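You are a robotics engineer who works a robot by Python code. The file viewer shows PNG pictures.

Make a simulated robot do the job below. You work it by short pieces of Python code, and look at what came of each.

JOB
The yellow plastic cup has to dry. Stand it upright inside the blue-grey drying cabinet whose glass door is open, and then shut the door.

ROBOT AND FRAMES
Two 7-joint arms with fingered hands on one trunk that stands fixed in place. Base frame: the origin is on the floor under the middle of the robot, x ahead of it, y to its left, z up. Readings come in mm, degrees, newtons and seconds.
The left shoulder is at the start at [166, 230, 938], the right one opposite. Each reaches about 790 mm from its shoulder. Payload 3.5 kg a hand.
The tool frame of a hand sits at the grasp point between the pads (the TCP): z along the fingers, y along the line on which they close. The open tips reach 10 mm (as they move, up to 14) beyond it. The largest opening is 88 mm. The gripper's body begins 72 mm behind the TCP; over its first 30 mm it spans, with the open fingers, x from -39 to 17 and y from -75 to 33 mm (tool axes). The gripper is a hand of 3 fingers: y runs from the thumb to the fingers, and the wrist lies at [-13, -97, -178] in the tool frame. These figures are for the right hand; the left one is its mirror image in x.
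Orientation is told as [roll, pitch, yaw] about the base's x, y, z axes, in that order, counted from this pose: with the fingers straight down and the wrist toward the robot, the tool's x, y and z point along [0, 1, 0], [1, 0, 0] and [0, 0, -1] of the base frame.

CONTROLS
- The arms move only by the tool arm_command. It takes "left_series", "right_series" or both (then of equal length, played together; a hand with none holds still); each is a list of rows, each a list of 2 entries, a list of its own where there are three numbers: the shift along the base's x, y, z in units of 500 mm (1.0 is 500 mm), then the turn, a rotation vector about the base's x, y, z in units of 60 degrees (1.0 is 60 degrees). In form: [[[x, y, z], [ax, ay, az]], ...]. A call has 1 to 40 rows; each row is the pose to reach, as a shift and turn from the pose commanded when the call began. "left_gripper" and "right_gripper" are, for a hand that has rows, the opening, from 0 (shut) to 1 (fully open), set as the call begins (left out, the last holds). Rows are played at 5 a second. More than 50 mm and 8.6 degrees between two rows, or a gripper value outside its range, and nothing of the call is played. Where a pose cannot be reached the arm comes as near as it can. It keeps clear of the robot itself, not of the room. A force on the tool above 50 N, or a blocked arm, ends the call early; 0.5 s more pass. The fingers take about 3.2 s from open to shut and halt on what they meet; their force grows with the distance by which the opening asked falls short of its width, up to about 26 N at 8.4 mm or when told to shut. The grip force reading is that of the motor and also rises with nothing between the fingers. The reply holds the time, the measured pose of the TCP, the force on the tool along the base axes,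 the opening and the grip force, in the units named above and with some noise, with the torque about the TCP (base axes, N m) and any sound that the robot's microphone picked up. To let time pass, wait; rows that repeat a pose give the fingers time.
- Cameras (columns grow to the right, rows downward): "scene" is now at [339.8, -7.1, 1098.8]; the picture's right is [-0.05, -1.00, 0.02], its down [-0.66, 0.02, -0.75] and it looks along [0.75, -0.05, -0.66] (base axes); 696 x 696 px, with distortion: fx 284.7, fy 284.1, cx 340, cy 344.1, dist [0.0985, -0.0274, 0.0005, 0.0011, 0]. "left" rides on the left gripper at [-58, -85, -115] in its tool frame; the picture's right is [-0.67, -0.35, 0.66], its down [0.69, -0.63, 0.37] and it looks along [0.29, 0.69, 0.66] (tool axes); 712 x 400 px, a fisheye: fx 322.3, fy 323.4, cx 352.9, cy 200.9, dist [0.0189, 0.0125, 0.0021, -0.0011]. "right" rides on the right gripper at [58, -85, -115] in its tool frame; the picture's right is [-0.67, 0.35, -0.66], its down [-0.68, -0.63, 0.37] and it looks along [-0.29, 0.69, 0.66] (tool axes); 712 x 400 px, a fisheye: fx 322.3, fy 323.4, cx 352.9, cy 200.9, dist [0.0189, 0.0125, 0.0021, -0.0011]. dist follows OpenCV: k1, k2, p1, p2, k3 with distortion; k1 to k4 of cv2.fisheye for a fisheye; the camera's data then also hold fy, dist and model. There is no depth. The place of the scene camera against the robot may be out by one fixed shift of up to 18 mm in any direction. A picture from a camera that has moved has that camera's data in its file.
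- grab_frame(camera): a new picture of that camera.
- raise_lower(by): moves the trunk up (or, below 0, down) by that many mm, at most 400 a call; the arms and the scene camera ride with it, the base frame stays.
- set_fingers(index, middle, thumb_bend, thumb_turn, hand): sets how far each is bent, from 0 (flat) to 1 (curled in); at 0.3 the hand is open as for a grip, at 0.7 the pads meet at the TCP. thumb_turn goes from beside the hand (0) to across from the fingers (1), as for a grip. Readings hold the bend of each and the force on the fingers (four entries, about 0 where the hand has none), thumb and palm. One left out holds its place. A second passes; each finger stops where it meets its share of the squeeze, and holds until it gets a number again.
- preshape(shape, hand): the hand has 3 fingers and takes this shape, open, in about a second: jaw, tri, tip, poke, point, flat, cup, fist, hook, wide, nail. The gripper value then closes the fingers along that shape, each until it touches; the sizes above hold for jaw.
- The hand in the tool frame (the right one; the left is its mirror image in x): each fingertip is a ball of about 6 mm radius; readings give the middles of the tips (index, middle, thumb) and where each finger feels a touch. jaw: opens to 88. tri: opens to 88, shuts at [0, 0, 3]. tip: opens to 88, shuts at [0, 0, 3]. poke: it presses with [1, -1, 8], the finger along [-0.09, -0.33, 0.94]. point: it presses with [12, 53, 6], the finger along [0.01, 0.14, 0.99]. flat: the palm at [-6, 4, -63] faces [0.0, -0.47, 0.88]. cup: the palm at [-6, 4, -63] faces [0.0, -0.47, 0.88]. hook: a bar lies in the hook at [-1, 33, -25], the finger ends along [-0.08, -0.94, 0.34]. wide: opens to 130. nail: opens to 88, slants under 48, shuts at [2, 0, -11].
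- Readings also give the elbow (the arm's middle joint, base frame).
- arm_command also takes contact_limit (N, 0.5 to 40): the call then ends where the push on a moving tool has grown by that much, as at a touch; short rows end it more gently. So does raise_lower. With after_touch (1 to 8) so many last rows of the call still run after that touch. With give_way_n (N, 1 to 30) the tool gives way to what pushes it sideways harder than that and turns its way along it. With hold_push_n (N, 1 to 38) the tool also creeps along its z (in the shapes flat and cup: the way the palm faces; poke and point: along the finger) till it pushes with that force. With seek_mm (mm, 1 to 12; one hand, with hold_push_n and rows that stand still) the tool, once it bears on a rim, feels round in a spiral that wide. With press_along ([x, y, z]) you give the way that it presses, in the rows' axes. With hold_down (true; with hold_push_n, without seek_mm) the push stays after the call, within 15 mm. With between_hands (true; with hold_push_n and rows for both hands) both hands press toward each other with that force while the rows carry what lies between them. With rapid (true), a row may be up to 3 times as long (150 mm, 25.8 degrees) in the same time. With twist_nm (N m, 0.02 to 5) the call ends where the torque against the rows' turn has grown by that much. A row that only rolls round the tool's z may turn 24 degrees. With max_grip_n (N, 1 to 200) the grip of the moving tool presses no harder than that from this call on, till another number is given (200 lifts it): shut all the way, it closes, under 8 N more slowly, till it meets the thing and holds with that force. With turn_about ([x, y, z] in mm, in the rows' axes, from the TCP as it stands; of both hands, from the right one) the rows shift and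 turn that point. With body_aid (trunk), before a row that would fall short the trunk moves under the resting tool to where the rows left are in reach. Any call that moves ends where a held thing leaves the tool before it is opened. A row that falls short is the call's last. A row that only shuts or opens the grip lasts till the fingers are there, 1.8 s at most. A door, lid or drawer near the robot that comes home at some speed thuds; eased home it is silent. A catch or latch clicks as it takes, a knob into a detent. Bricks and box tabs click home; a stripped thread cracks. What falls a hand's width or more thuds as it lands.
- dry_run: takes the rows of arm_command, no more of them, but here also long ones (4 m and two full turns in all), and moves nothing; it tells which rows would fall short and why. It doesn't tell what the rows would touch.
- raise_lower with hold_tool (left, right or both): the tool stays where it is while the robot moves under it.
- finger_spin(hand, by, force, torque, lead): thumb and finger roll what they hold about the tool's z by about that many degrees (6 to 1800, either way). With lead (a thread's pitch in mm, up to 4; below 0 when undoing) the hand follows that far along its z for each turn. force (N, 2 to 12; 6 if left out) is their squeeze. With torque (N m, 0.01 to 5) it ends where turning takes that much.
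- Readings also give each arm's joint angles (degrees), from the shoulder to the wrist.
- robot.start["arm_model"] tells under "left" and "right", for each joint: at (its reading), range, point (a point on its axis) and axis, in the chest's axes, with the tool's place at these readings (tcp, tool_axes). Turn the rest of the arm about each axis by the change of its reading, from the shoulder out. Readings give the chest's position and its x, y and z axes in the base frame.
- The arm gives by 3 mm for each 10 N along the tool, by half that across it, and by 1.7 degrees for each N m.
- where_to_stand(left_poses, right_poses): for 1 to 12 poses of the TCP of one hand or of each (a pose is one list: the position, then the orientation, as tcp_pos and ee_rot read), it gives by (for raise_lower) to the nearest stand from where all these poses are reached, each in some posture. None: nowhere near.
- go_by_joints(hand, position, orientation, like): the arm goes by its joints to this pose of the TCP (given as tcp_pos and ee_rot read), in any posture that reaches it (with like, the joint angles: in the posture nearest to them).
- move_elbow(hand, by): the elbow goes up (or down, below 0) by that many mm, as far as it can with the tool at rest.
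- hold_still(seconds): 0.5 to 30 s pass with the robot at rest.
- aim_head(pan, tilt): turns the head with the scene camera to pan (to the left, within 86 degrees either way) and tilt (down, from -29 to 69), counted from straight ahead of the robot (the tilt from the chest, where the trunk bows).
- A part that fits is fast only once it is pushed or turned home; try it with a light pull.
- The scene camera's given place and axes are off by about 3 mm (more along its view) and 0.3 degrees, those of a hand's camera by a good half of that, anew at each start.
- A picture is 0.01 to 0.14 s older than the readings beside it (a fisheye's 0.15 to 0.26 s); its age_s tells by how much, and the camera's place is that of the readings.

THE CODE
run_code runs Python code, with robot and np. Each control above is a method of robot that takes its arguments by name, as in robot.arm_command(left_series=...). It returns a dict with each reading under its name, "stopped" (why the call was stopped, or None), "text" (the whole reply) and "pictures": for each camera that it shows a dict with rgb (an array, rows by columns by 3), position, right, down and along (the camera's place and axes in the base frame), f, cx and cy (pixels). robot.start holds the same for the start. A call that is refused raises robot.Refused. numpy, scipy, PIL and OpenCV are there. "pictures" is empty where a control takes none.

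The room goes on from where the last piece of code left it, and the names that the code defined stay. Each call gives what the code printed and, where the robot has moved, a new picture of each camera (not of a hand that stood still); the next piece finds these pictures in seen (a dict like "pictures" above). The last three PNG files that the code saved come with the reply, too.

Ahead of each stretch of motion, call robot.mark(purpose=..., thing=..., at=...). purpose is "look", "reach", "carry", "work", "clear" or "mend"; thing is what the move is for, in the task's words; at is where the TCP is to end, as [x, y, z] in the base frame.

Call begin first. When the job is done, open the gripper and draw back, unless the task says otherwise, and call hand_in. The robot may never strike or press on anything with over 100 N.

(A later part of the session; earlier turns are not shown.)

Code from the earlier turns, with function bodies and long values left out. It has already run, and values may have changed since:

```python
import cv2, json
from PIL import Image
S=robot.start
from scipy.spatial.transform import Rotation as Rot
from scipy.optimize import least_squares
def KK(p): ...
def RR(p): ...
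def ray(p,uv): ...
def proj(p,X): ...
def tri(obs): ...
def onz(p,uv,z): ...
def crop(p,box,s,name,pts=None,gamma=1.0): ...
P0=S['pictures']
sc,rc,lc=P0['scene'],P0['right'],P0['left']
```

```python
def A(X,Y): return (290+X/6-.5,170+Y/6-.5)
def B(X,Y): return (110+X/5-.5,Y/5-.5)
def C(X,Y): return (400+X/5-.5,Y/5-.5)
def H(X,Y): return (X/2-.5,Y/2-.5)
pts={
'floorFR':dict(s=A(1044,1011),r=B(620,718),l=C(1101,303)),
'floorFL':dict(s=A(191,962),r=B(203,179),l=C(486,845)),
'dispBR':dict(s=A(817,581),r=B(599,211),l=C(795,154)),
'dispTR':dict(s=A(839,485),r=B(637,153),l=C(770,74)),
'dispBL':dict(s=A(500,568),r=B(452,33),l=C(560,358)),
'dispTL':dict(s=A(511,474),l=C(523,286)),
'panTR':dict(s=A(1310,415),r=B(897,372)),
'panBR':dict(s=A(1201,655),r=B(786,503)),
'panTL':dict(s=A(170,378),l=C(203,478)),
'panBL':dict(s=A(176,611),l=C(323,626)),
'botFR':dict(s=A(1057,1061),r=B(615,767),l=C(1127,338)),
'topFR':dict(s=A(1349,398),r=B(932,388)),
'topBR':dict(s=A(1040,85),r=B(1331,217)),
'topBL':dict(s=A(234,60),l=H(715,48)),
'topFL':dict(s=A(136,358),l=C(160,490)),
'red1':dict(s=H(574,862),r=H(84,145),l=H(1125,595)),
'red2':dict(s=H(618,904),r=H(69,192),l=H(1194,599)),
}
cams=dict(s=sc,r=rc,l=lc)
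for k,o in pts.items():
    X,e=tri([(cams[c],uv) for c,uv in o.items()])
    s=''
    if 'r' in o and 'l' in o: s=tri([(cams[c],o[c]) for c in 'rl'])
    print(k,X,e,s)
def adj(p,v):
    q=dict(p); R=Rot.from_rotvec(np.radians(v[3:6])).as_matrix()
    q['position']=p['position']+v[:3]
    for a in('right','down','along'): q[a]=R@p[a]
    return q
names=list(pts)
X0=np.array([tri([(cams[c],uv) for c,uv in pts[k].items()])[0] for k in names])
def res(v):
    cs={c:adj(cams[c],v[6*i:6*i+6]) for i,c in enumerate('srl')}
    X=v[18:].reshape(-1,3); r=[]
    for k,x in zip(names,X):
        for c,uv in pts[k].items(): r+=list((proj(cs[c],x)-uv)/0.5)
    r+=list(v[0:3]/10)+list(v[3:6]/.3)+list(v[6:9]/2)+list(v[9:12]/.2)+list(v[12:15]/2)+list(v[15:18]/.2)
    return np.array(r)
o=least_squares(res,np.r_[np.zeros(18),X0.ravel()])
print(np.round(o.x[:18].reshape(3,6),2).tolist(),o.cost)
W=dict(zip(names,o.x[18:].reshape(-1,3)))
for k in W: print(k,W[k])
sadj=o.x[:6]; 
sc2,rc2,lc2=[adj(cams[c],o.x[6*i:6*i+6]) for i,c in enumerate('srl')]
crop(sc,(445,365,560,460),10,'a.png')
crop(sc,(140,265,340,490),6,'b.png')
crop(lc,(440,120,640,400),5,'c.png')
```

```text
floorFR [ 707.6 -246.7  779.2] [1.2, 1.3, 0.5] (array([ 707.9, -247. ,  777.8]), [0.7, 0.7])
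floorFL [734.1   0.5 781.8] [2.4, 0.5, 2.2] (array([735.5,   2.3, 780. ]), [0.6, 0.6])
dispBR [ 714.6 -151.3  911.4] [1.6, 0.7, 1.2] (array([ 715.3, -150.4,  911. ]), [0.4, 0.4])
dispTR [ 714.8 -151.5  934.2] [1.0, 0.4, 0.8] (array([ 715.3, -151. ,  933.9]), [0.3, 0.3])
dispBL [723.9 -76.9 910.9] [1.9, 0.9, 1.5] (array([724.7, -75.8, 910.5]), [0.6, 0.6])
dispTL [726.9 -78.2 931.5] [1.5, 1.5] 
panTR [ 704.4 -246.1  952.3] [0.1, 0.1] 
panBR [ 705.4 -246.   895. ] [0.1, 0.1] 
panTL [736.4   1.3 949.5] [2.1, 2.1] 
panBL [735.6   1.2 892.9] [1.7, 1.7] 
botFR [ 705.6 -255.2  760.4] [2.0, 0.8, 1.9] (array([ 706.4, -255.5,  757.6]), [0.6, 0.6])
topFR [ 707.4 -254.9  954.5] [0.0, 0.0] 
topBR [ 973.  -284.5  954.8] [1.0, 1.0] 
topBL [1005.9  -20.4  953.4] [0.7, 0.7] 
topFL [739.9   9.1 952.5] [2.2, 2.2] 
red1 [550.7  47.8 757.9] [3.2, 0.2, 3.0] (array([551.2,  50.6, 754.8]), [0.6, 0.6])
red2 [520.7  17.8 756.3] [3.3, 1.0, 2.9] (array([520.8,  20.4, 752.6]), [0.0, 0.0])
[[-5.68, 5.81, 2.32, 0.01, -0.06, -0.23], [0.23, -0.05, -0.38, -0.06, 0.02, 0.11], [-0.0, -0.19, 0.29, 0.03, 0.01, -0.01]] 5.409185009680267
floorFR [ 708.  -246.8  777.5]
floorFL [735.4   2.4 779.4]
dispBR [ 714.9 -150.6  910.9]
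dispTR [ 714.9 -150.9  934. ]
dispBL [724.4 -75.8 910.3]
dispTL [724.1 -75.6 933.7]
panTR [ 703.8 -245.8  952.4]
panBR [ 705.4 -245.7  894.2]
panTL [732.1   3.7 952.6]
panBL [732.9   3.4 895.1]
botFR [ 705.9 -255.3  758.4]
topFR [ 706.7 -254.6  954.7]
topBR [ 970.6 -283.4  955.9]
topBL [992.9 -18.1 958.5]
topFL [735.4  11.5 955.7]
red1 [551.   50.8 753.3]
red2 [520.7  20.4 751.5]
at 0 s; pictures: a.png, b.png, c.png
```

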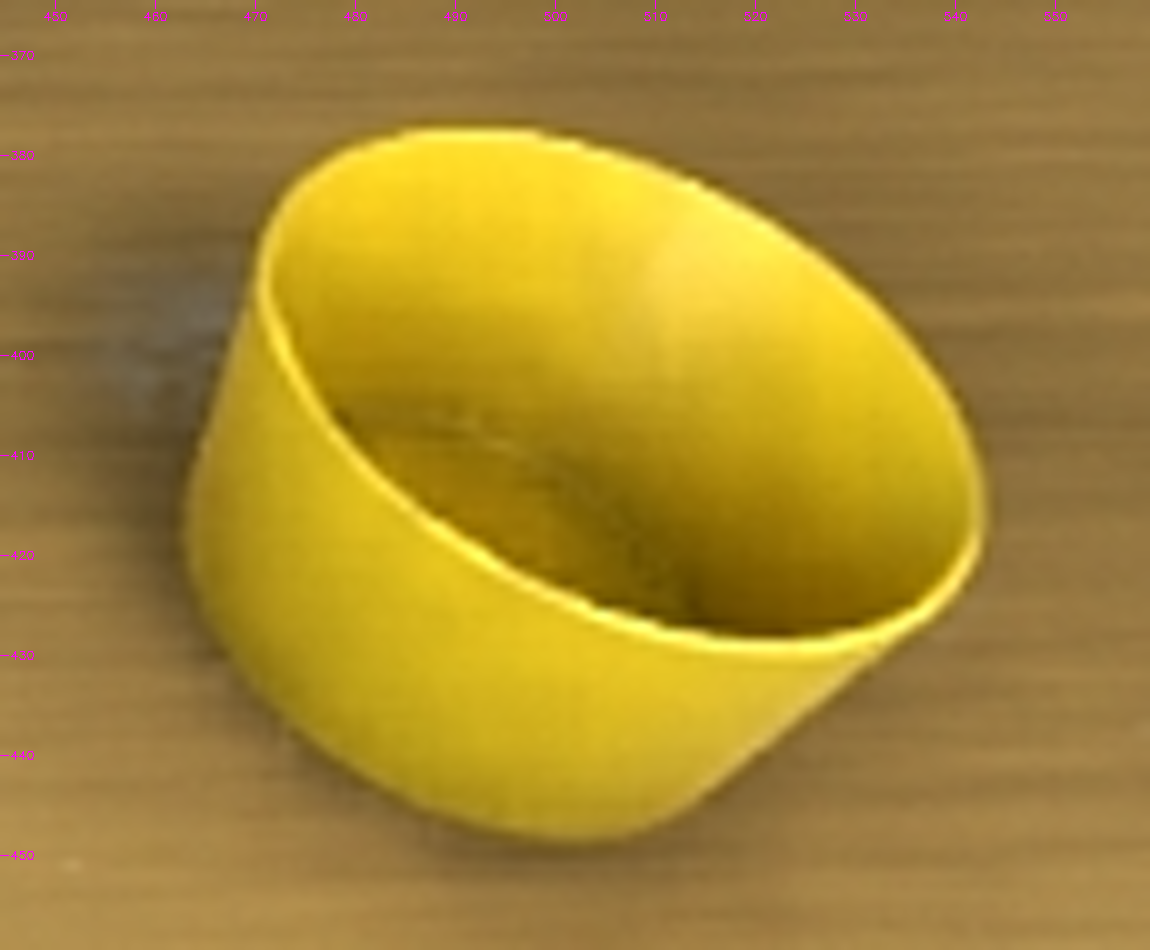

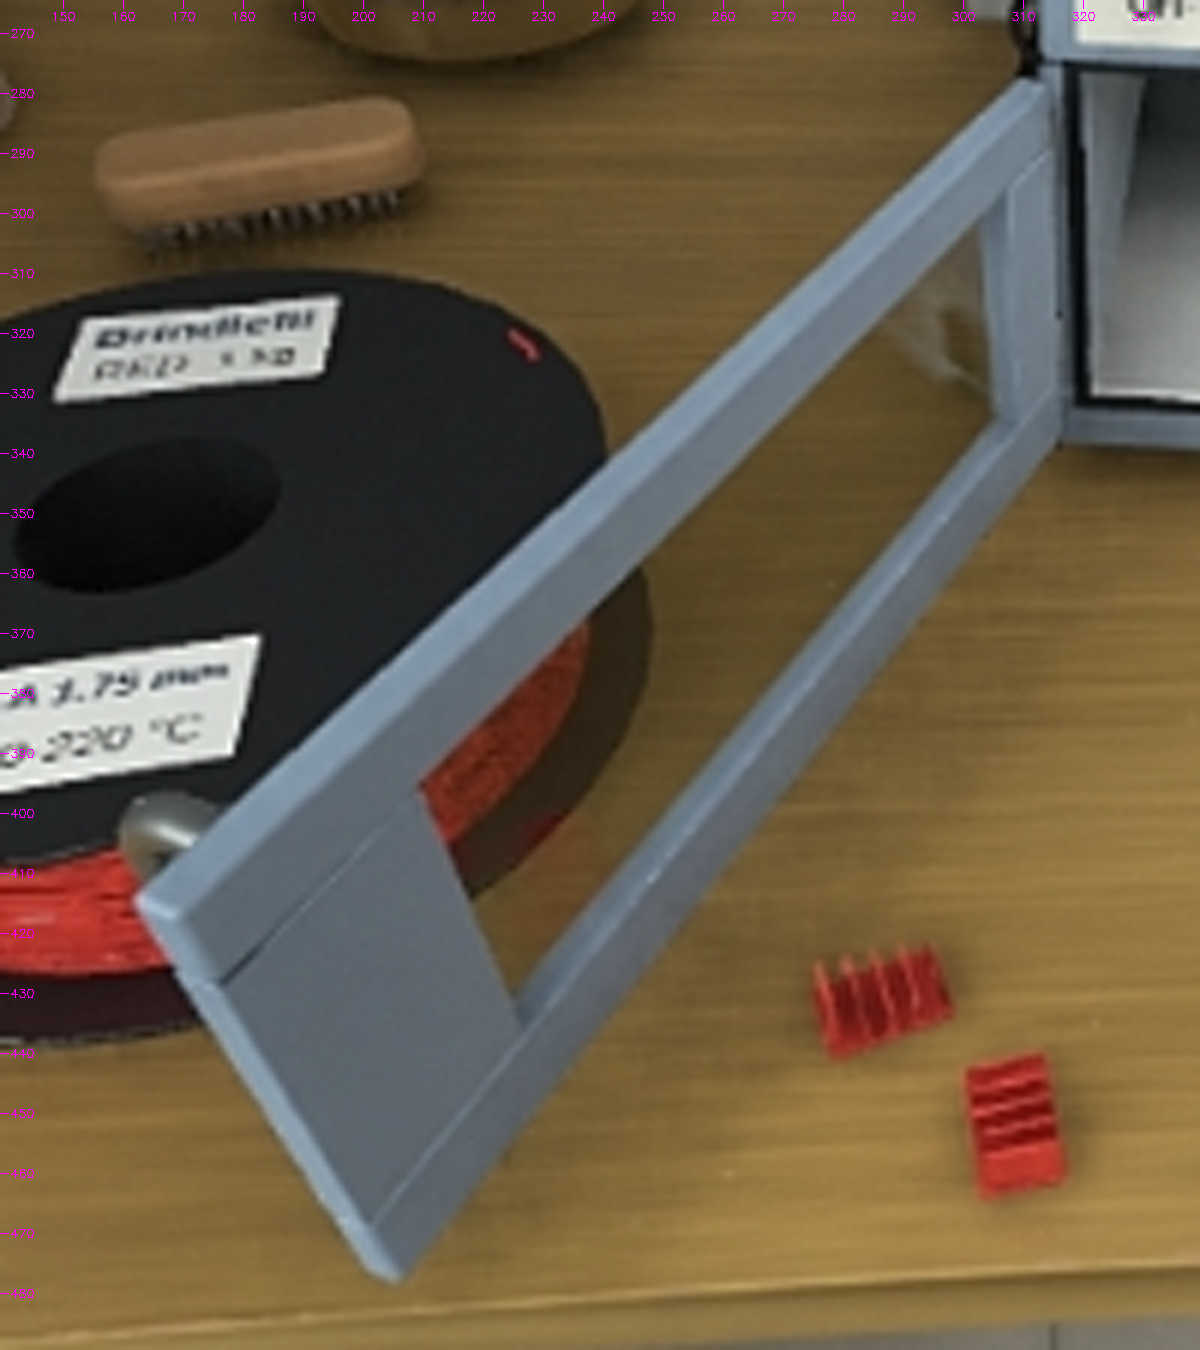

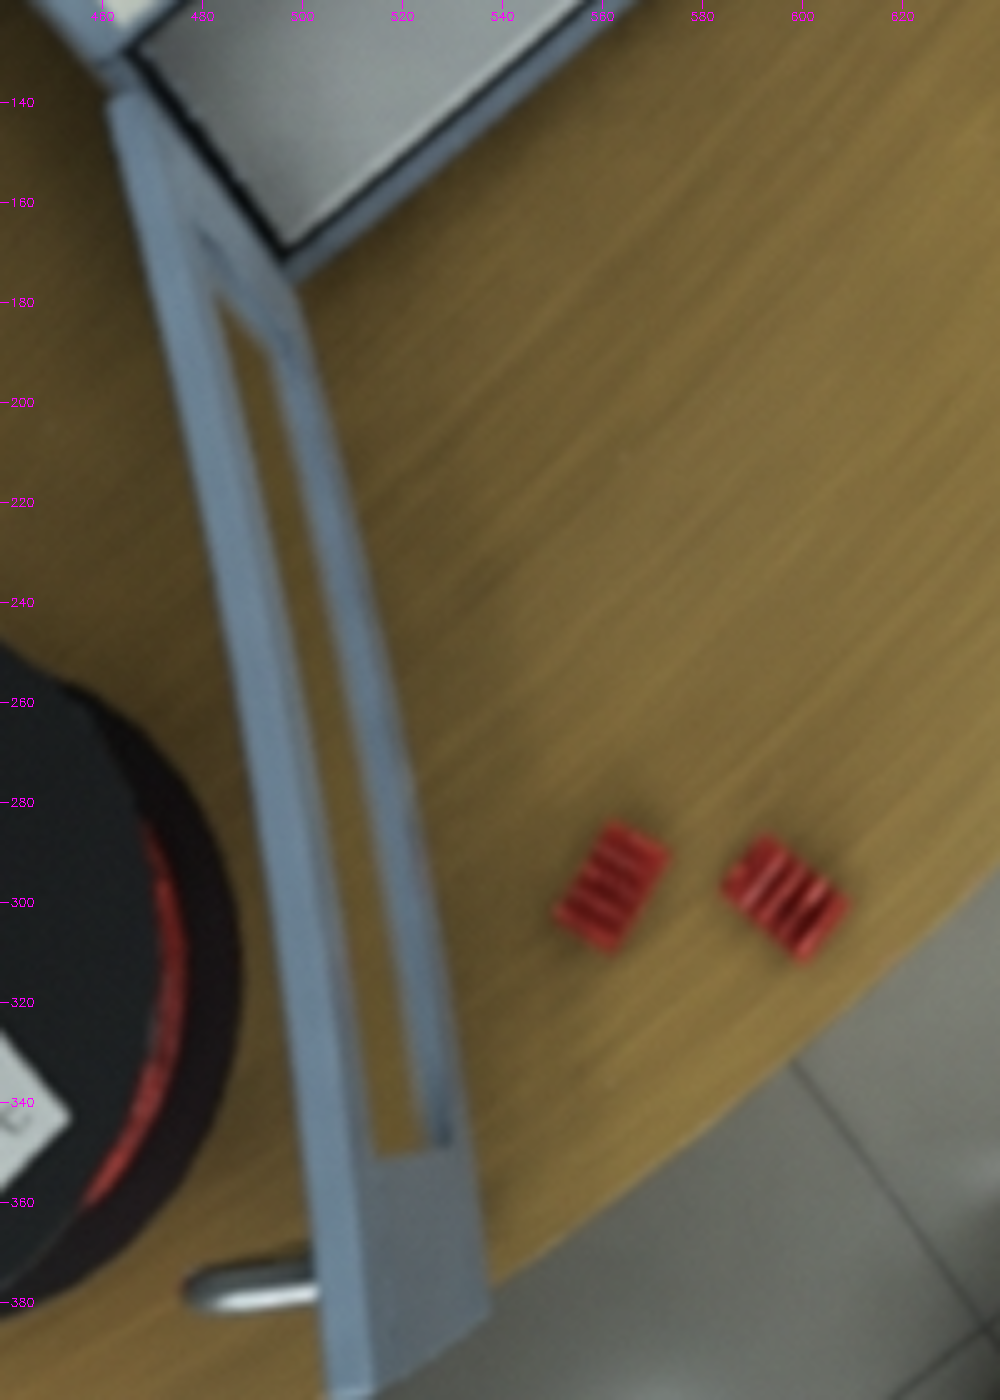

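```python
def A2(X,Y): return (445+X/10-.5,365+Y/10-.5)
def B2(X,Y): return (140+X/6-.5,265+Y/6-.5)
def C2(X,Y): return (440+X/5-.5,120+Y/5-.5)
rim_s=[A2(*q) for q in [(257,275),(290,190),(370,142),(490,128),(600,147),(720,190),(850,277),(940,375),(986,500),(960,590),(880,645),(780,658),(650,638),(500,578),(380,490),(290,380)]]
rim_r=[B(*q) for q in [(105,930),(130,850),(190,803),(250,794),(330,820),(390,880),(411,950),(392,1025),(340,1075),(270,1093),(190,1075),(130,1020)]]
rim_l=[C(*q) for q in [(1408,550),(1430,480),(1480,440),(1540,427),(1425,630),(1480,695),(1550,720)]]
base_s=[A2(*q) for q in [(186,530),(205,620),(270,720),(370,790),(470,830),(580,843),(670,818)]]
base_r=[B(*q) for q in [(115,1055),(165,1115),(230,1136),(290,1118)]]
base_l=[C(*q) for q in [(1415,730),(1470,790),(1540,815)]]
def f(v):
    cx,cy,zt,rt,zb,rb=v; r=[]
    for p,L in((sc2,rim_s),(rc2,rim_r),(lc2,rim_l)):
        for uv in L: r.append(np.hypot(*(onz(p,uv,zt)[:2]-[cx,cy]))-rt)
    for p,L in((sc2,base_s),(rc2,base_r),(lc2,base_l)):
        for uv in L: r.append(np.hypot(*(onz(p,uv,zb)[:2]-[cx,cy]))-rb)
    return r
o=least_squares(f,[520,-230,810,40,750,35]); print(o.x,np.array(o.fun))
print('door top tip inner',tri([(sc2,B2(175,918)),(lc2,C2(372,1390))]))
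print('door top tip outer',tri([(sc2,B2(136,900)),(lc2,C2(328,1395))]))
print('door bot tip inner',tri([(sc2,B2(402,1281)),(lc2,C2(490,1315))]))
print('door top hinge inner',tri([(sc2,B2(1044,85)),(lc2,C2(135,95))]))
print('door top hinge outer',tri([(sc2,B2(1020,78)),(lc2,C2(107,102))]))
print('handle',tri([(sc2,B2(140,830)),(lc2,C2(205,1292))]))
print('win',tri([(sc2,B2(522,1030)),(lc2,C2(452,1145))]))
print('label',tri([(sc2,B2(261,635)),(lc2,H(874,646))]),tri([(sc2,B2(339,296)),(lc2,H(763,516))]))
# front plane
FR,FL=W['floorFR'],W['floorFL']
e=(FL-FR); e[2]=0; e/=np.linalg.norm(e); n=np.array([e[1],-e[0],0]); print(e.tolist(),n.tolist(),np.degrees(np.arctan2(n[1],n[0])))
def onpl(p,uv,P,n):
    d=ray(p,uv); return p['position']+d*((P-p['position'])@n)/(d@n)
for nm,uv in dict(TL=A(180,643),TR=A(1183,686),TRo=A(1226,677),TLo=A(163,631),catchT=A(1145,822),catchB=A(1108,905)).items(): print(nm,onpl(sc2,uv,FR,n))
for z in (745,750):
  print([onz(sc2,uv,z) for uv in [H(0,995),H(400,962),H(700,948),H(1000,940),H(1380,940)]])
  print([onz(rc2,uv,z) for uv in [H(60,262),H(190,412),H(350,568)]],[onz(lc2,uv,z) for uv in [H(1200,662),H(1375,488)]])
print(tri([(sc2,H(1228,763)),(rc2,H(590,543))]))
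```

```text
[ 552.  -229.3  805.1   40.7  749.7   33.7] [-0.6 -0.7 -0.7 -0.2  0.   0.7  0.3  0.2 -0.   0.   0.1 -0.1 -0.4 -0.4
 -0.9 -1.  -0.6  0.   0.4  0.1 -0.4 -0.   0.2  0.  -0.2 -0.3  0.1 -0.1
 -0.1 -0.5 -0.4  0.   1.9  2.9  0.4 -0.5 -0.5  0.7  0.1 -0.1 -0.1  0.2
  0.4 -0.1  0.2 -0.1  0.6 -0.5 -0.3]
door top tip inner (array([486.1, 129.7, 886.5]), [0.2, 0.2])
door top tip outer (array([489.6, 136.5, 886.3]), [0.0, 0.0])
door bot tip inner (array([485.7, 129.6, 772.7]), [0.3, 0.3])
door top hinge inner (array([721.9,  12.3, 888.6]), [0.3, 0.3])
door top hinge outer (array([726.5,  18. , 888.2]), [0.1, 0.1])
handle (array([518.8, 154.2, 864.8]), [0.8, 0.8])
win (array([521.7, 112.1, 794.9]), [0.4, 0.4])
label (array([609.3, 183.1, 815.2]), [0.6, 0.6]) (array([735.8, 205.7, 816.1]), [0.4, 0.4])
[0.10909689220614566, 0.9940311202930021, 0.0] [0.9940311202930021, -0.10909689220614566, 0.0] -6.263257991738834
TL [735.5   3.1 884.7]
TR [ 708.1 -246.6  883.9]
TRo [ 707.1 -255.6  886.7]
TLo [735.9   7.4 887.8]
catchT [ 707.5 -251.7  843.7]
catchB [ 707.5 -251.4  816.3]
[array([494.3, 352.7, 745. ]), array([496.3, 147.4, 745. ]), array([494. , -30.4, 745. ]), array([ 494.4, -217. ,  745. ]), array([ 491.5, -446.9,  745. ])]
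[array([485.7, -22.2, 745. ]), array([ 488.3, -172.3,  745. ]), array([ 488.1, -323.2,  745. ])] [array([490. ,  40.2, 745. ]), array([ 489.6, -105.9,  745. ])]
[array([492. , 347.7, 750. ]), array([494. , 145.4, 750. ]), array([491.7, -30. , 750. ]), array([ 492.1, -214. ,  750. ]), array([ 489.3, -440.6,  750. ])]
[array([484.5, -25.3, 750. ]), array([ 487. , -173.8,  750. ]), array([ 486.8, -323. ,  750. ])] [array([489.9,  40.2, 750. ]), array([ 489.5, -104.1,  750. ])]
(array([ 628.2, -458.8,  749.9]), [0.9, 0.9])
at 0 s; pictures: none, as the robot has not moved
```

```python
R0=np.array([[0,1,0],[1,0,0],[0,0,-1.]]).T
def Rof(rpy): return Rot.from_euler('xyz',rpy,degrees=True).as_matrix()@R0
def rpyof(R): return Rot.from_matrix(R@R0.T).as_euler('xyz',degrees=True)
cup=np.array([552,-229.3,790]); mid=(FR+FL)/2
print(mid, mid+80*n)
print('knob',tri([(sc2,A(1085,590)),(rc2,B(700,362))]),'switch',tri([(sc2,A(275,540)),(lc2,C(405,520))]))
for psi_g,psi_p in((20,20),(35,25),(50,30)):
    poses=[[*cup,75,0,psi_g-90],[*(cup-80*Rof([75,0,psi_g-90])[:,2]),75,0,psi_g-90],[630,-130,835,75,0,psi_p-90],[800,-150,822,75,0,psi_p-90]]
    r=robot.where_to_stand(right_poses=[[float(a) for a in p] for p in poses]); print(psi_g,r['text'])
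def row(p0,R0_,p,R):
    return [[float(a) for a in (np.array(p)-p0)/500],[float(a) for a in np.degrees(Rot.from_matrix(R@R0_.T).as_rotvec())/60]]
p0=np.array(S['right_tcp_pos']);Rr=Rof(S['right_ee_rot'])
for psi_g,psi_p in((20,20),(35,25),(50,30)):
    poses=[[*(cup-80*Rof([75,0,psi_g-90])[:,2]),75,0,psi_g-90],[*cup,75,0,psi_g-90],[630,-130,835,75,0,psi_p-90],[800,-150,822,75,0,psi_p-90]]
    r=robot.dry_run(right_series=[row(p0,Rr,p[:3],Rof(p[3:])) for p in poses]); print(psi_g,r)
```

```text
[ 721.7 -122.2  778.5] [ 801.2 -131.   778.5]
knob (array([ 694.8, -205.9,  916.9]), [0.2, 0.2]) switch (array([711.2, -20.1, 924. ]), [0.3, 0.3])
20 by: 100.0
35 by: 100.0
50 by: 0.0
20 {'stopped': None, 'text': 'right hand would fall short: row 1, 2, 3, 4 (row 1: joint 4 at its end (1 is at the shoulder); short by 143.0 mm and 49.0 degrees; another posture of the arm reaches the last pose; with body_aid the robot looks for a place from which the rows are in reach)\nright fingertips at the last pose, as now bent (base frame): [[819.0, -194.0, 829.0], [817.0, -196.0, 815.0], [783.0, -102.0, 824.0]]', 'right hand would fall short': 'row 1, 2, 3, 4 (row 1: joint 4 at its end (1 is at the shoulder); short by 143.0 mm and 49.0 degrees; another posture of the arm reaches the last pose; with body_aid the robot looks for a place from which the rows are in reach)', 'right fingertips at the last pose, as now bent (base frame)': [[819.0, -194.0, 829.0], [817.0, -196.0, 815.0], [783.0, -102.0, 824.0]], 'pictures': {}}
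35 {'stopped': None, 'text': 'right hand would fall short: row 1, 2, 3, 4 (row 1: joint 4 at its end (1 is at the shoulder); short by 117.0 mm and 38.0 degrees; another posture of the arm reaches the last pose; with body_aid the robot looks for a place from which the rows are in reach)\nright fingertips at the last pose, as now bent (base frame): [[823.0, -192.0, 829.0], [821.0, -194.0, 815.0], [779.0, -103.0, 824.0]]', 'right hand would fall short': 'row 1, 2, 3, 4 (row 1: joint 4 at its end (1 is at the shoulder); short by 117.0 mm and 38.0 degrees; another posture of the arm reaches the last pose; with body_aid the robot looks for a place from which the rows are in reach)', 'right fingertips at the last pose, as now bent (base frame)': [[823.0, -192.0, 829.0], [821.0, -194.0, 815.0], [779.0, -103.0, 824.0]], 'pictures': {}}
50 {'stopped': None, 'text': 'right hand would fall short: row 1, 2, 3, 4 (row 1: joint 4, 7 at its end (1 is at the shoulder); short by 37.0 mm and 11.0 degrees; another posture of the arm reaches the last pose; with body_aid the robot looks for a place from which the rows are in reach)\nright fingertips at the last pose, as now bent (base frame): [[827.0, -190.0, 829.0], [825.0, -192.0, 815.0], [775.0, -105.0, 824.0]]', 'right hand would fall short': 'row 1, 2, 3, 4 (row 1: joint 4, 7 at its end (1 is at the shoulder); short by 37.0 mm and 11.0 degrees; another posture of the arm reaches the last pose; with body_aid the robot looks for a place from which the rows are in reach)', 'right fingertips at the last pose, as now bent (base frame)': [[827.0, -190.0, 829.0], [825.0, -192.0, 815.0], [775.0, -105.0, 824.0]], 'pictures': {}}
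at 0 s; pictures: scene
```

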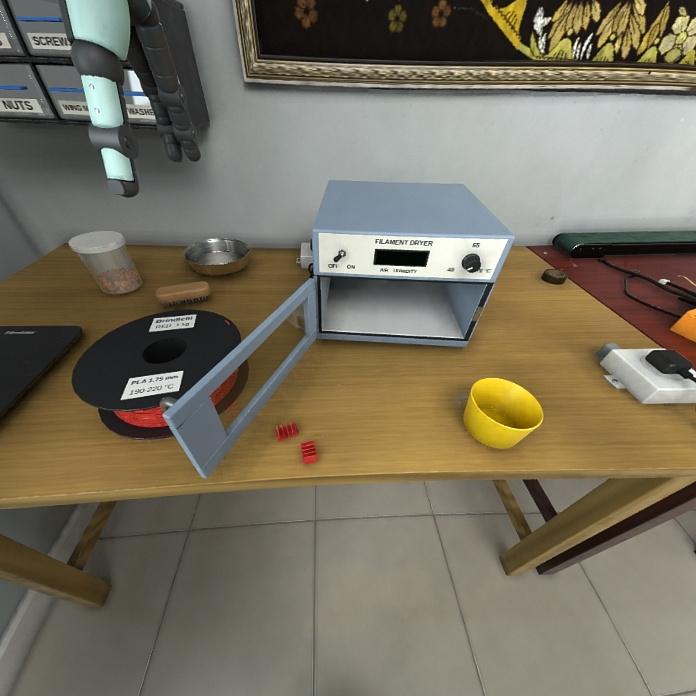

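```python
AM=S['arm_model']
def fk(side,q,chest=None):
    m=AM[side]; P=np.array(m['point'],float); Ax=np.array(m['axis'],float); dq=np.radians(np.array(q)-m['at'])
    R=np.eye(3); t=np.zeros(3); J=[]
    for i in range(7):
        J.append(R@P[i]+t)
        Ri=Rot.from_rotvec(Ax[i]/np.linalg.norm(Ax[i])*dq[i]).as_matrix()
        t=R@(P[i]-Ri@P[i])+t; R=R@Ri
    c=chest or S; Cp=np.array(c['chest position']); Cr=np.array(c['chest axes']).T
    return Cp+Cr@(R@np.array(m['tcp'])+t), Cr@R@np.array(m['tool_axes']).T, np.array(J)@Cr.T+Cp
def ik(side,p,R,q0,chest=None,w=0.05):
    lo,hi=np.array(AM[side]['range']).T
    def r(q):
        a,b,_=fk(side,q,chest); return np.r_[a-p,5*np.degrees(Rot.from_matrix(b@R.T).as_rotvec()),w*(q-q0)]
    o=least_squares(r,np.clip(q0,lo+.01,hi-.01),bounds=(lo,hi)); return o.x,np.linalg.norm(o.fun[:6])
from scipy.spatial.transform import Slerp
def bez(P,t):
    P=[np.array(p,float) for p in P]
    while len(P)>1: P=[a+(b-a)*t for a,b in zip(P,P[1:])]
    return P[0]
def slerp(Ra,Rb,t): return Rot.from_rotvec(Rot.from_matrix(Rb@Ra.T).as_rotvec()*t).as_matrix()@Ra
def sm(t): t=np.clip(t,0,1); return t*t*(3-2*t)
for psi in (50,60,70,80):
    Rg=Rof([75,0,psi-90]); h=np.array([np.cos(np.radians(psi)),np.sin(np.radians(psi)),0])
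    pre=cup-65*h+[0,0,35]
    path=[(bez([p0,pre-60*h+[0,0,60],pre],t),slerp(Rr,Rg,t)) for t in np.linspace(0,1,15)[1:]]+[(pre+(cup-pre)*t,Rg) for t in (.33,.66,1)]
    path+=[(bez([cup,cup+[0,0,60],[640,-150,835]],t),slerp(Rg,Rof([75,0,-65]),t)) for t in np.linspace(0,1,9)[1:]]
    path+=[(bez([[640,-150,835],[800,-150,825]],t),Rof([75,0,-65])) for t in np.linspace(0,1,5)[1:]]
    print(psi,robot.dry_run(right_series=[row(p0,Rr,*a) for a in path])['text'])
    q=np.array(S['right_joint angles'])
    for i,(p,R) in enumerate(path):
        q,e_=ik('right',p,R,q)
        if i in(6,13,16,20,24,28): J=fk('right',q)[2]; print('  ',i,q,round(e_,1),'elb',J[3],'wr',J[5])
```

```text
50 right hand would fall short: row 13, 14, 15, 16, 18, 19, 20, 21, 22 (row 13: joint 4, 7 at its end (1 is at the shoulder); short by 13.0 mm and 6.0 degrees; another posture of the arm reaches the last pose; with body_aid the robot looks for a place from which the rows are in reach)
right fingertips at the last pose, as now bent (base frame): [[823.0, -192.0, 832.0], [821.0, -194.0, 818.0], [779.0, -103.0, 827.0]]
   6 [ 85.1 146.6 -55.7 139.  124.  -24.5  60.8] 0.0 elb [  58.1 -463.2 1086.5] wr [ 333.  -394.6 1038.6]
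   13 [ 151.7  138.7 -147.   144.    -0.8  -27.4  172. ] 20.0 elb [  98.5 -523.8  912.5] wr [ 336.3 -371.6  859.9]
   16 [ 154.6  127.2 -147.   144.    11.3  -34.8  172. ] 64.3 elb [ 149.1 -531.8  947.1] wr [ 359.5 -348.1  879.6]
   20 [ 166.1  123.1 -147.   144.    30.2  -50.5  172. ] 90.2 elb [ 176.  -531.1  957.2] wr [ 375.5 -327.2  923.3]
   24 [  58.4   35.6  -27.4  129.7   19.4 -115.5  172. ] 0.1 elb [ 348.2 -355.4  707.5] wr [ 440.4 -136.2  868.8]
   28 [ 76.2  37.7 -34.5  91.3  13.6 -84.6 169.1] 0.0 elb [ 411.8 -336.1  774.8] wr [ 600.3 -136.2  858.8]
60 right hand would fall short: row 20, 21, 22, 23 (row 20: joint 4, 5 at its end (1 is at the shoulder); short by 10.0 mm and 4.0 degrees; another posture of the arm reaches the last pose; with body_aid the robot looks for a place from which the rows are in reach)
right fingertips at the last pose, as now bent (base frame): [[823.0, -192.0, 832.0], [821.0, -194.0, 818.0], [779.0, -103.0, 827.0]]
   6 [ 88.5 141.1 -58.7 132.8 135.2 -30.9  48.4] 0.0 elb [  76.5 -481.5 1070.8] wr [ 354.7 -415.9 1041.9]
   13 [ 85.8 123.8 -91.4 142.1 115.5  33.4  39.5] 0.0 elb [ 153.7 -518.  1026.4] wr [ 348.  -388.7  858.8]
   16 [ 86.  106.2 -90.7 140.3 130.4  45.9  15. ] 0.0 elb [ 234.4 -523.4  981.1] wr [ 380.5 -332.5  823.8]
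   20 [ 34.1  56.2  -6.6 144.  162.8  81.3 -69.8] 3.7 elb [ 239.7 -471.5  736.5] wr [ 383.  -257.5  864. ]
   24 [ 60.7  39.8 -30.7 129.8 123.7 117.8 -81.3] 0.0 elb [ 356.2 -369.9  724.5] wr [ 440.3 -136.2  868.8]
   28 [ 72.8  31.9 -26.5  91.1 141.3  82.6 -66.5] 0.0 elb [ 404.  -316.   750.8] wr [ 600.3 -136.1  858.8]
70 every row is in reach
right fingertips at the last pose, as now bent (base frame): [[823.0, -192.0, 832.0], [821.0, -194.0, 818.0], [779.0, -103.0, 827.0]]
   6 [ 88.9 136.2 -59.2 126.3 144.5 -36.9  38.9] 0.0 elb [  98.3 -493.2 1062.4] wr [ 378.9 -433.8 1045.1]
   13 [ 155.1  134.8 -147.   130.2  157.7   -4.6    2. ] 0.0 elb [ 119.2 -528.2  920.7] wr [ 378.8 -421.7  858.9]
   16 [ 138.5  105.3 -147.   132.3  106.6   35.6   41.2] 0.0 elb [ 239.  -516.6 1002.7] wr [ 401.  -360.7  823.8]
   20 [ 147.3   91.5 -147.   144.   141.7   73.6    5.8] 1.6 elb [ 296.6 -482.7 1040.5] wr [ 385.8 -273.7  864.6]
   24 [ 141.2   57.4 -127.5  130.7  164.   112.1   -0.9] 0.0 elb [ 415.3 -346.1 1063.3] wr [ 440.3 -136.1  868.8]
   28 [106.2  54.9 -84.1  92.4 164.   85.4 -24. ] 0.1 elb [ 439.9 -365.7  923. ] wr [ 600.3 -136.1  858.8]
80 every row is in reach
right fingertips at the last pose, as now bent (base frame): [[823.0, -192.0, 832.0], [821.0, -194.0, 818.0], [779.0, -103.0, 827.0]]
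   6 [ 86.5 131.3 -57.1 119.7 152.1 -43.   32. ] 0.0 elb [ 122.8 -501.  1057.5] wr [ 405.  -448.  1048.1]
   13 [ 159.2  132.1 -147.   122.3  164.   -21.1    4.9] 14.4 elb [ 135.7 -530.4  926.2] wr [ 405.6 -447.9  872.5]
   16 [ 154.1  121.4 -147.   131.5  164.    -2.2   -0.8] 49.9 elb [ 172.4 -531.   966.4] wr [ 403.4 -386.7  874.9]
   20 [ 146.4   96.4 -145.8  142.4  141.2   62.5    7.7] 0.0 elb [ 277.2 -495.9 1029.5] wr [ 390.5 -289.4  865.1]
   24 [ 141.2   57.4 -127.5  130.7  164.   112.1   -0.9] 0.0 elb [ 415.3 -346.1 1063.3] wr [ 440.3 -136.1  868.8]
   28 [106.2  54.9 -84.1  92.4 164.   85.4 -24. ] 0.1 elb [ 439.9 -365.7  923. ] wr [ 600.3 -136.1  858.8]
at 0 s; pictures: scene
```

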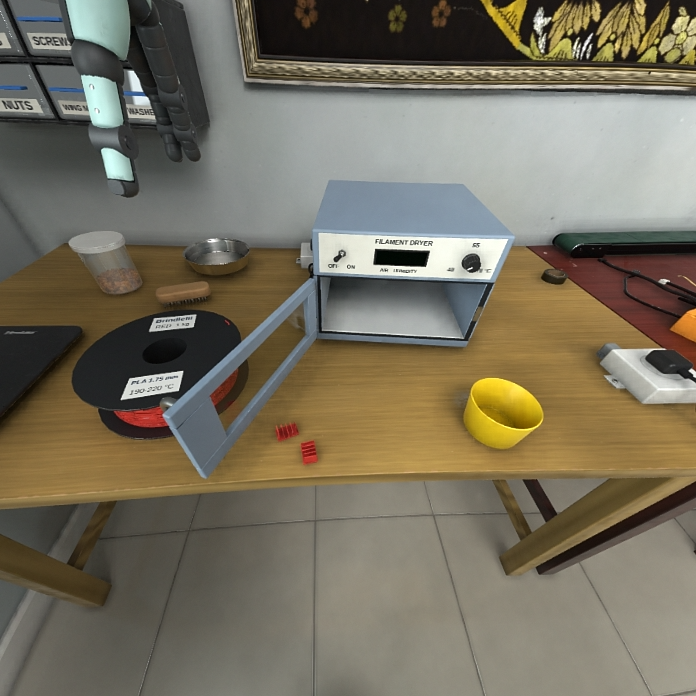

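```python
cmd={s:(np.array(S[s+'_tcp_pos']),Rof(S[s+'_ee_rot'])) for s in('left','right')}
def rows(side,path): return [row(*cmd[side],p,R) for p,R in path]
def steps(side,path):
    a=[cmd[side]]+list(path)
    return max(np.linalg.norm(x[0]-y[0]) for x,y in zip(a,a[1:])),max(np.degrees(Rot.from_matrix(x[1]@y[1].T).magnitude()) for x,y in zip(a,a[1:]))
def show(r,side):
    print('stopped',r['stopped'],'t',r['clock'])
    for k in r:
        if k.startswith(side) or not(k.startswith('left') or k.startswith('right') or k in('text','pictures','stopped','clock','chest axes')): print(' ',k,r[k])
def go(side,path,**kw):
    global last
    r=robot.arm_command(**{side+'_series':rows(side,path)},**kw); last=r
    cmd[side]=(np.array(path[-1][0],float),path[-1][1]) if not r['stopped'] else (np.array(r[side+'_tcp_pos']),Rof(r[side+'_ee_rot']))
    show(r,side); return r
def hd(psi): return np.array([np.cos(np.radians(psi)),np.sin(np.radians(psi)),0])
TH=13
def Rs(psi): return Rof([90-TH,0,psi-90])
cup=np.array([552,-229.3,787]); h=hd(70); Rg=Rs(70)
pre=cup-65*h+[0,0,28]
path=[(bez([p0,pre-55*h+[0,0,55],pre],sm(t)),slerp(Rr,Rg,sm(t))) for t in np.linspace(0,1,17)[1:]]
d=robot.dry_run(right_series=rows('right',path+[(cup,Rg)]))['text']; print(steps('right',path),d)
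if d.startswith('every'):
    robot.mark(purpose='reach',thing='yellow plastic cup',at=cup.tolist())
    robot.preshape(shape='wide',hand='right')
    r=go('right',path,right_gripper=0.85)
```

```text
(np.float64(28.91027582232781), np.float64(7.386473041730571)) every row is in reach
right fingertips at the last pose, as now bent (base frame): [[599.0, -242.0, 794.0], [599.0, -245.0, 780.0], [505.0, -210.0, 789.0]]
stopped None t 6.5
  right_tcp_pos [529.8, -291.3, 818.2]
  right_ee_rot [77.0, 0.1, -20.2]
  right_contact_force [0.8, -0.2, 0.1]
  right_moment [0.01, -0.01, 0.0]
  right_gripper_width 110.9
  right_finger_force 0.0
  right_shape wide
  right_bend [0.22, 0.23, 0.0, 1.0]
  right_finger forces [0.1, 0.0, 0.0, 0.0, 0.0, 0.0]
  right_fingertips [[5.0, 60.5, -4.7], [-8.8, 60.9, -2.5], [0.9, -60.9, -4.8]]
  right_joint angles [13.9, 42.3, 32.4, 130.5, 96.0, -58.7, 77.3]
  right_elbow [134.5, -451.7, 691.5]
  right joints allow a turn about the tool's z of [110.0, -100.0]
  trunk travel left (down, up) [-35.0, 420.0]
  chest position [108.3, -1.2, 928.1]
  head pan, tilt [-3.3, 15.1]
at 6 s; pictures: scene, right
```

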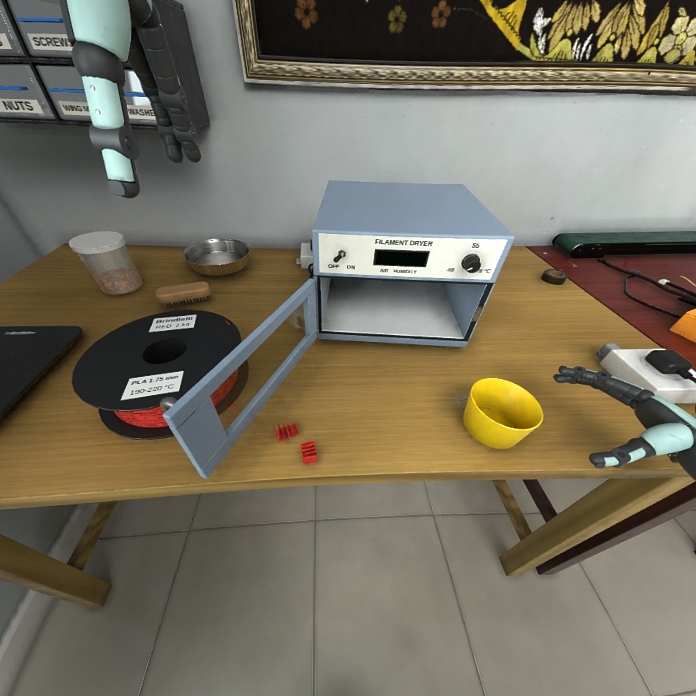

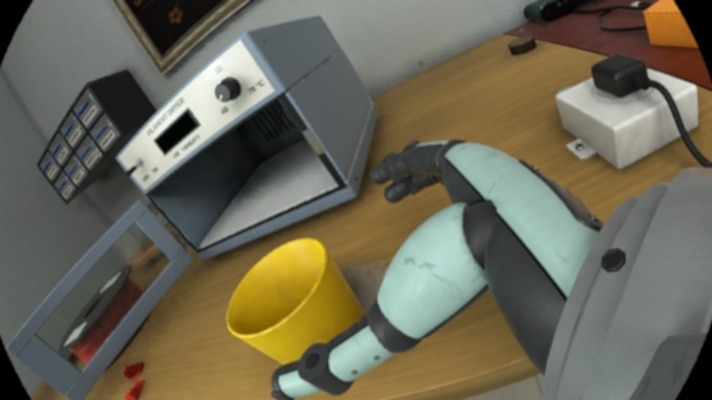

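```python
r1=robot.grab_frame(camera='right')['pictures']['right']; s1=adj(seen['scene'],sadj)
def circ(c,r,z,N=24): a=np.linspace(0,2*np.pi,N,endpoint=False); return np.c_[c[0]+r*np.cos(a),c[1]+r*np.sin(a),np.full(N,z)]
Rm=Rof(last['right_ee_rot']);tips=np.array(last['right_tcp_pos'])+np.array(last['right_fingertips'])@Rm.T
mp=np.vstack([circ(cup,40.7,805),circ(cup,33.7,750),FR,FL,FR+[0,0,106],FL+[0,0,106],tips])
crop(r1,(100,20,420,400),4,'a.png',proj(r1,mp),gamma=.7)
crop(s1,(440,340,696,490),5,'b.png',proj(s1,mp))
```

```text
at 6 s; pictures: a.png, b.png
```

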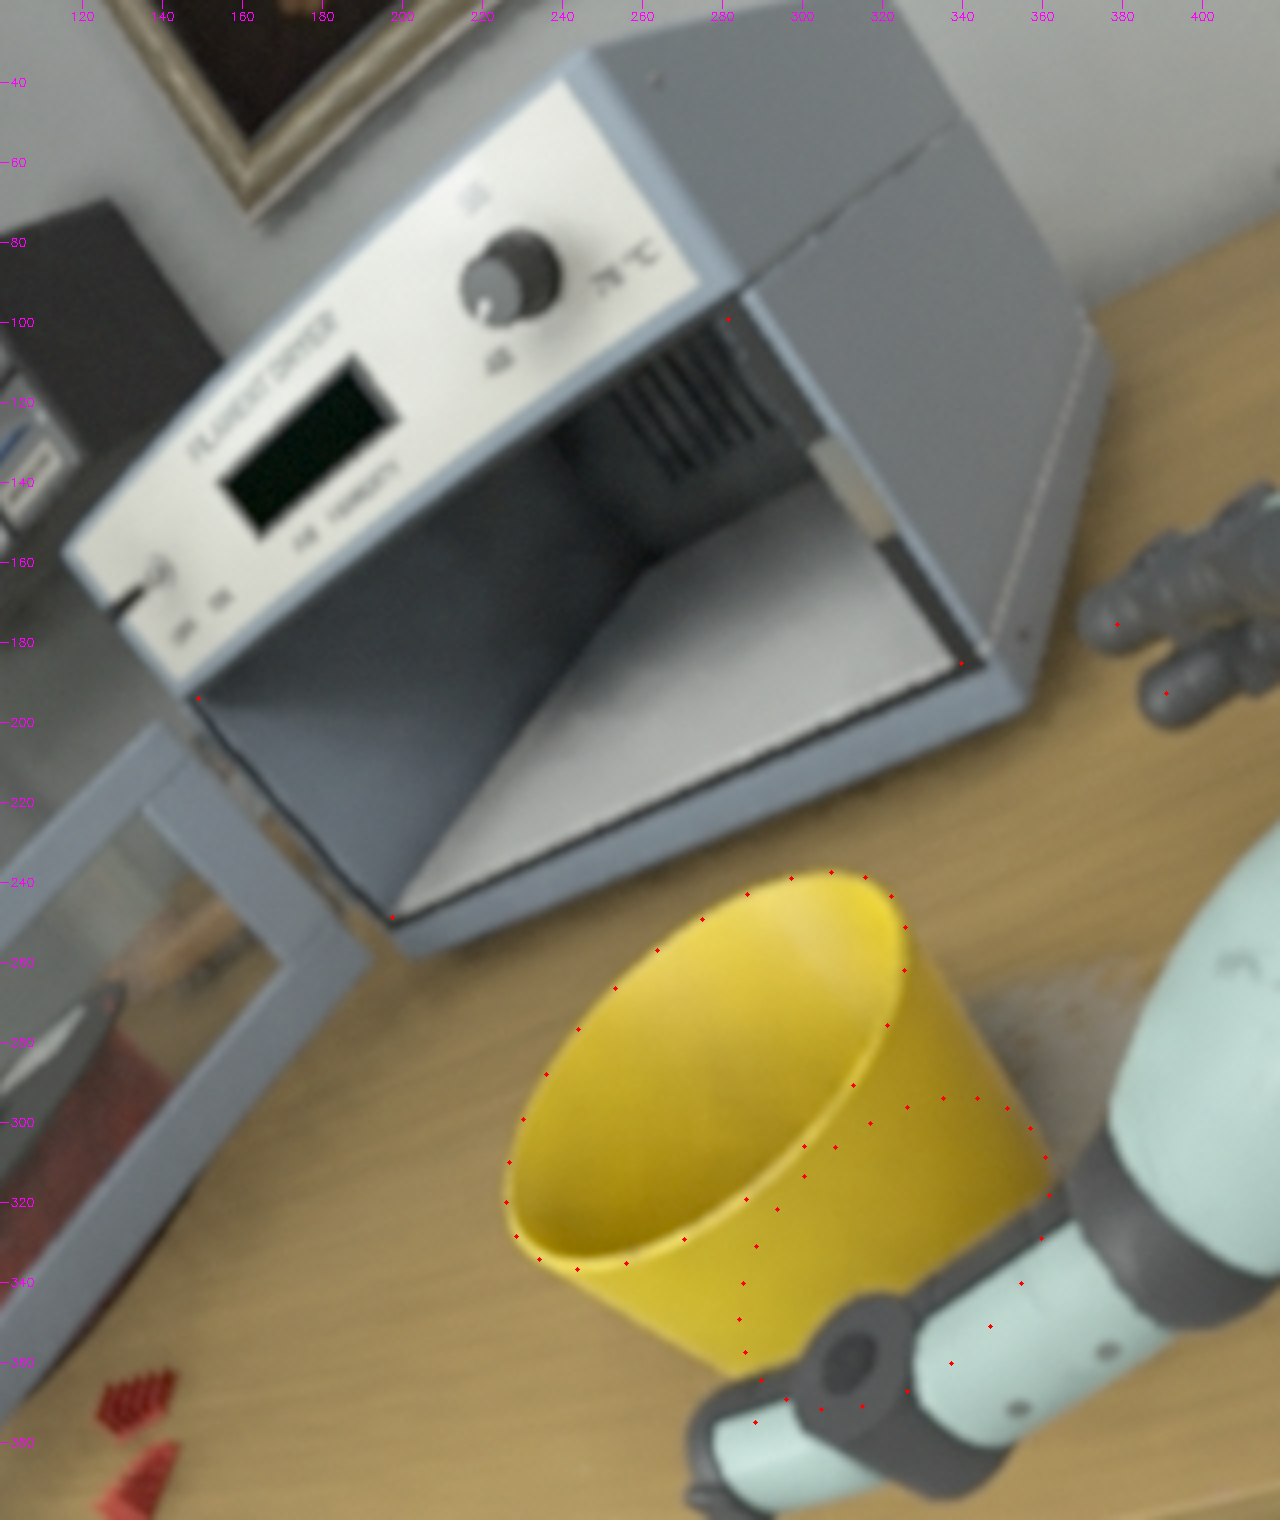

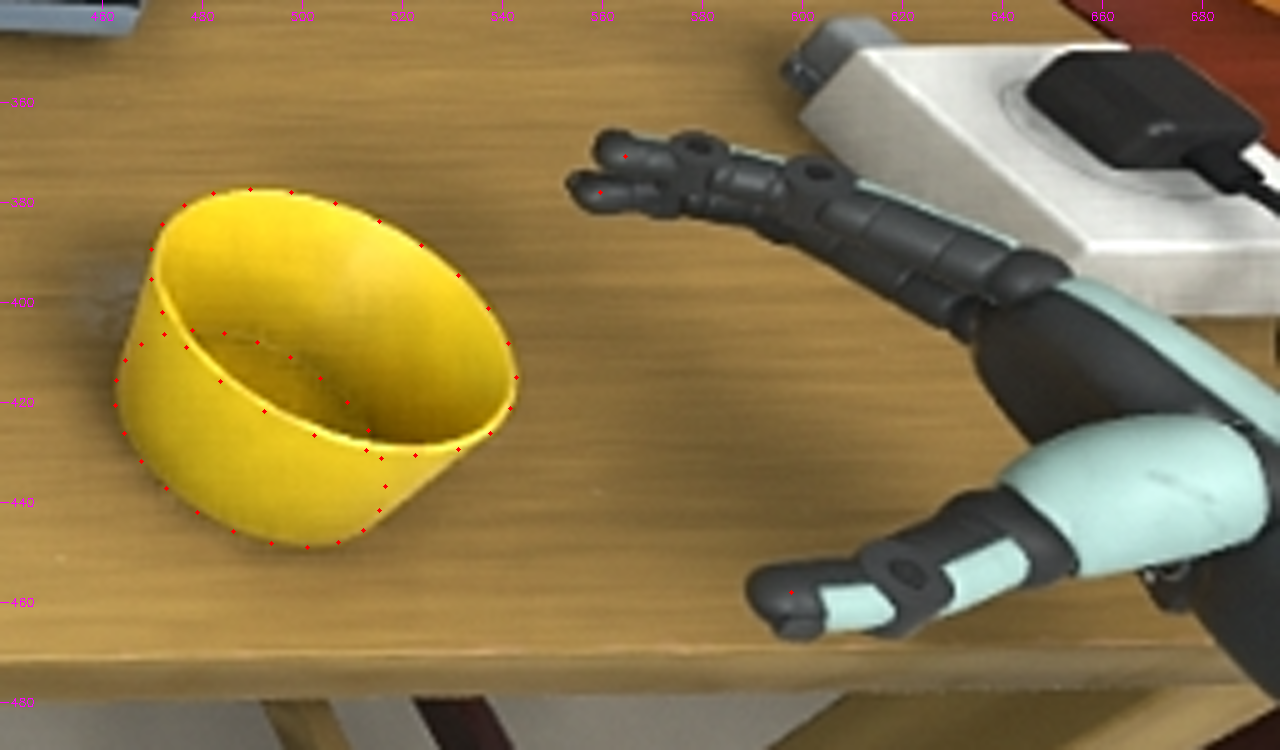

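```python
def sync(side):
    g=robot.grab_frame(camera=side)
    src=g if side+'_tcp_pos' in g else last
    cmd[side]=(np.array(src[side+'_tcp_pos']),Rof(src[side+'_ee_rot'])); print('sync',src is g,cmd[side][0],src[side+'_ee_rot'])
    return g
g=sync('right')
a=cmd['right'][0]; gp=cup+3*h
path=[(bez([a,gp-25*h,gp],sm(t)),Rg) for t in np.linspace(0,1,7)[1:]]
d=robot.dry_run(right_series=rows('right',path))['text']; print(d)
if d.startswith('every'):
    robot.mark(purpose='reach',thing='yellow plastic cup',at=gp.tolist())
    r=go('right',path,right_gripper=0.76)
    if not r['stopped']:
        r=go('right',[cmd['right']],right_gripper=0.0,max_grip_n=8)
```

```text
sync False [ 529.8 -291.3  818.2] [77.0, 0.1, -20.2]
every row is in reach
right fingertips at the last pose, as now bent (base frame): [[609.0, -249.0, 792.0], [608.0, -250.0, 778.0], [493.0, -209.0, 787.0]]
stopped None t 7.9
  right_tcp_pos [552.7, -223.9, 788.0]
  right_ee_rot [77.0, 0.0, -20.2]
  right_contact_force [0.4, 0.6, 0.4]
  right_moment [0.03, 0.0, -0.01]
  right_gripper_width 97.2
  right_finger_force 0.1
  right_shape wide
  right_bend [0.27, 0.26, 0.15, 0.98]
  right_finger forces [0.0, 0.0, 0.0, 0.0, 0.0, 0.1]
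  right_fingertips [[4.4, 55.0, -1.2], [-9.4, 54.9, 0.5], [0.3, -55.9, -0.5]]
  right_joint angles [20.5, 34.1, 19.0, 132.4, 77.5, -58.3, 82.6]
  right_elbow [163.0, -408.7, 659.6]
  right joints allow a turn about the tool's z of [120.0, -120.0]
  trunk travel left (down, up) [-35.0, 420.0]
  chest position [108.6, -1.0, 928.0]
  head pan, tilt [-3.3, 15.1]
stopped None t 10.0
  right_tcp_pos [552.6, -224.3, 788.0]
  right_ee_rot [77.0, 0.1, -20.2]
  right_contact_force [-0.6, -0.4, -0.9]
  right_mean force [-0.08, 0.25, -0.01]
  right_moment [0.02, -0.02, -0.03]
  right_gripper_width 75.4
  right_finger_force 8.0
  right_shape wide
  right_bend [0.34, 0.4, 0.34, 0.98]
  right_finger forces [2.8, 3.6, 0.1, 0.1, 6.3, 0.0]
  right_fingertips [[4.9, 44.6, 3.6], [-8.3, 39.6, 3.1], [-0.6, -46.1, 1.4]]
  right_touch [[6.0, 33.4, -20.4], [-8.8, 35.3, 2.1], [2.4, -35.0, -20.9]]
  right_joint angles [20.5, 34.1, 19.0, 132.3, 77.7, -58.3, 82.5]
  right_elbow [160.7, -410.0, 660.1]
  right joints allow a turn about the tool's z of [120.0, -120.0]
  trunk travel left (down, up) [-35.0, 420.0]
  chest position [108.5, -1.0, 928.0]
  head pan, tilt [-3.3, 15.1]
at 10 s; pictures: scene, right
```

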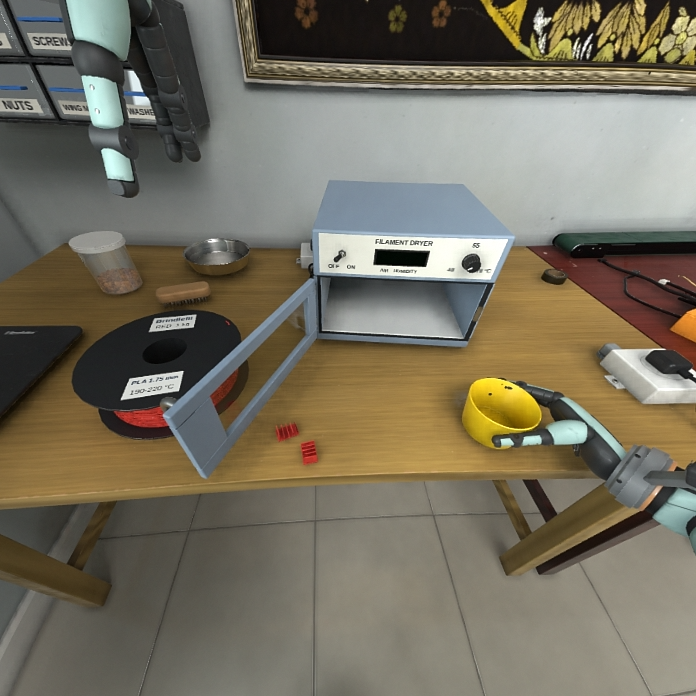

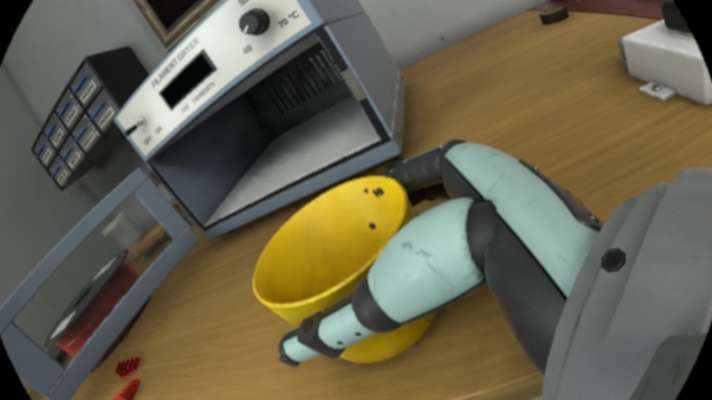

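```python
r2=robot.grab_frame(camera='right')['pictures']['right']; s2=adj(robot.grab_frame(camera='scene')['pictures']['scene'],sadj)
mp=np.vstack([circ(cup,40.7,805),circ(cup,33.7,750),FR,FL,FR+[0,0,106],FL+[0,0,106]])
crop(r2,(230,130,490,380),5,'a.png',proj(r2,mp),gamma=.8)
crop(s2,(440,340,696,560),5,'b.png',proj(s2,mp))
gpos,gR=np.array(last['right_tcp_pos']),Rof(last['right_ee_rot'])
cmd['right']=(gpos,gR)
Rp=Rs(27)
place=mid+80*n+5*e; front=place-150*n; front[2]=831; place[2]=818
print(place,front)
path=[(bez([gpos,gpos+[0,0,50],front-[45,45,0],front],sm(t)),slerp(gR,Rp,sm((t-.25)/.75))) for t in np.linspace(0,1,13)[1:]]
print(steps('right',path),robot.dry_run(right_series=rows('right',path+[(place,Rp)]))['text'])
print('back-left floor corner',onz(r1,(100+655/4,20+560/4),778))
```

```text
[ 801.8 -126.   818. ] [ 652.7 -109.6  831. ]
(np.float64(23.818029308416868), np.float64(7.1039965322185825)) every row is in reach
right fingertips at the last pose, as now bent (base frame): [[827.0, -164.0, 821.0], [820.0, -161.0, 807.0], [782.0, -85.0, 816.0]]
back-left floor corner [1017.5  -23.   778. ]
at 10 s; pictures: scene, a.png, b.png
```

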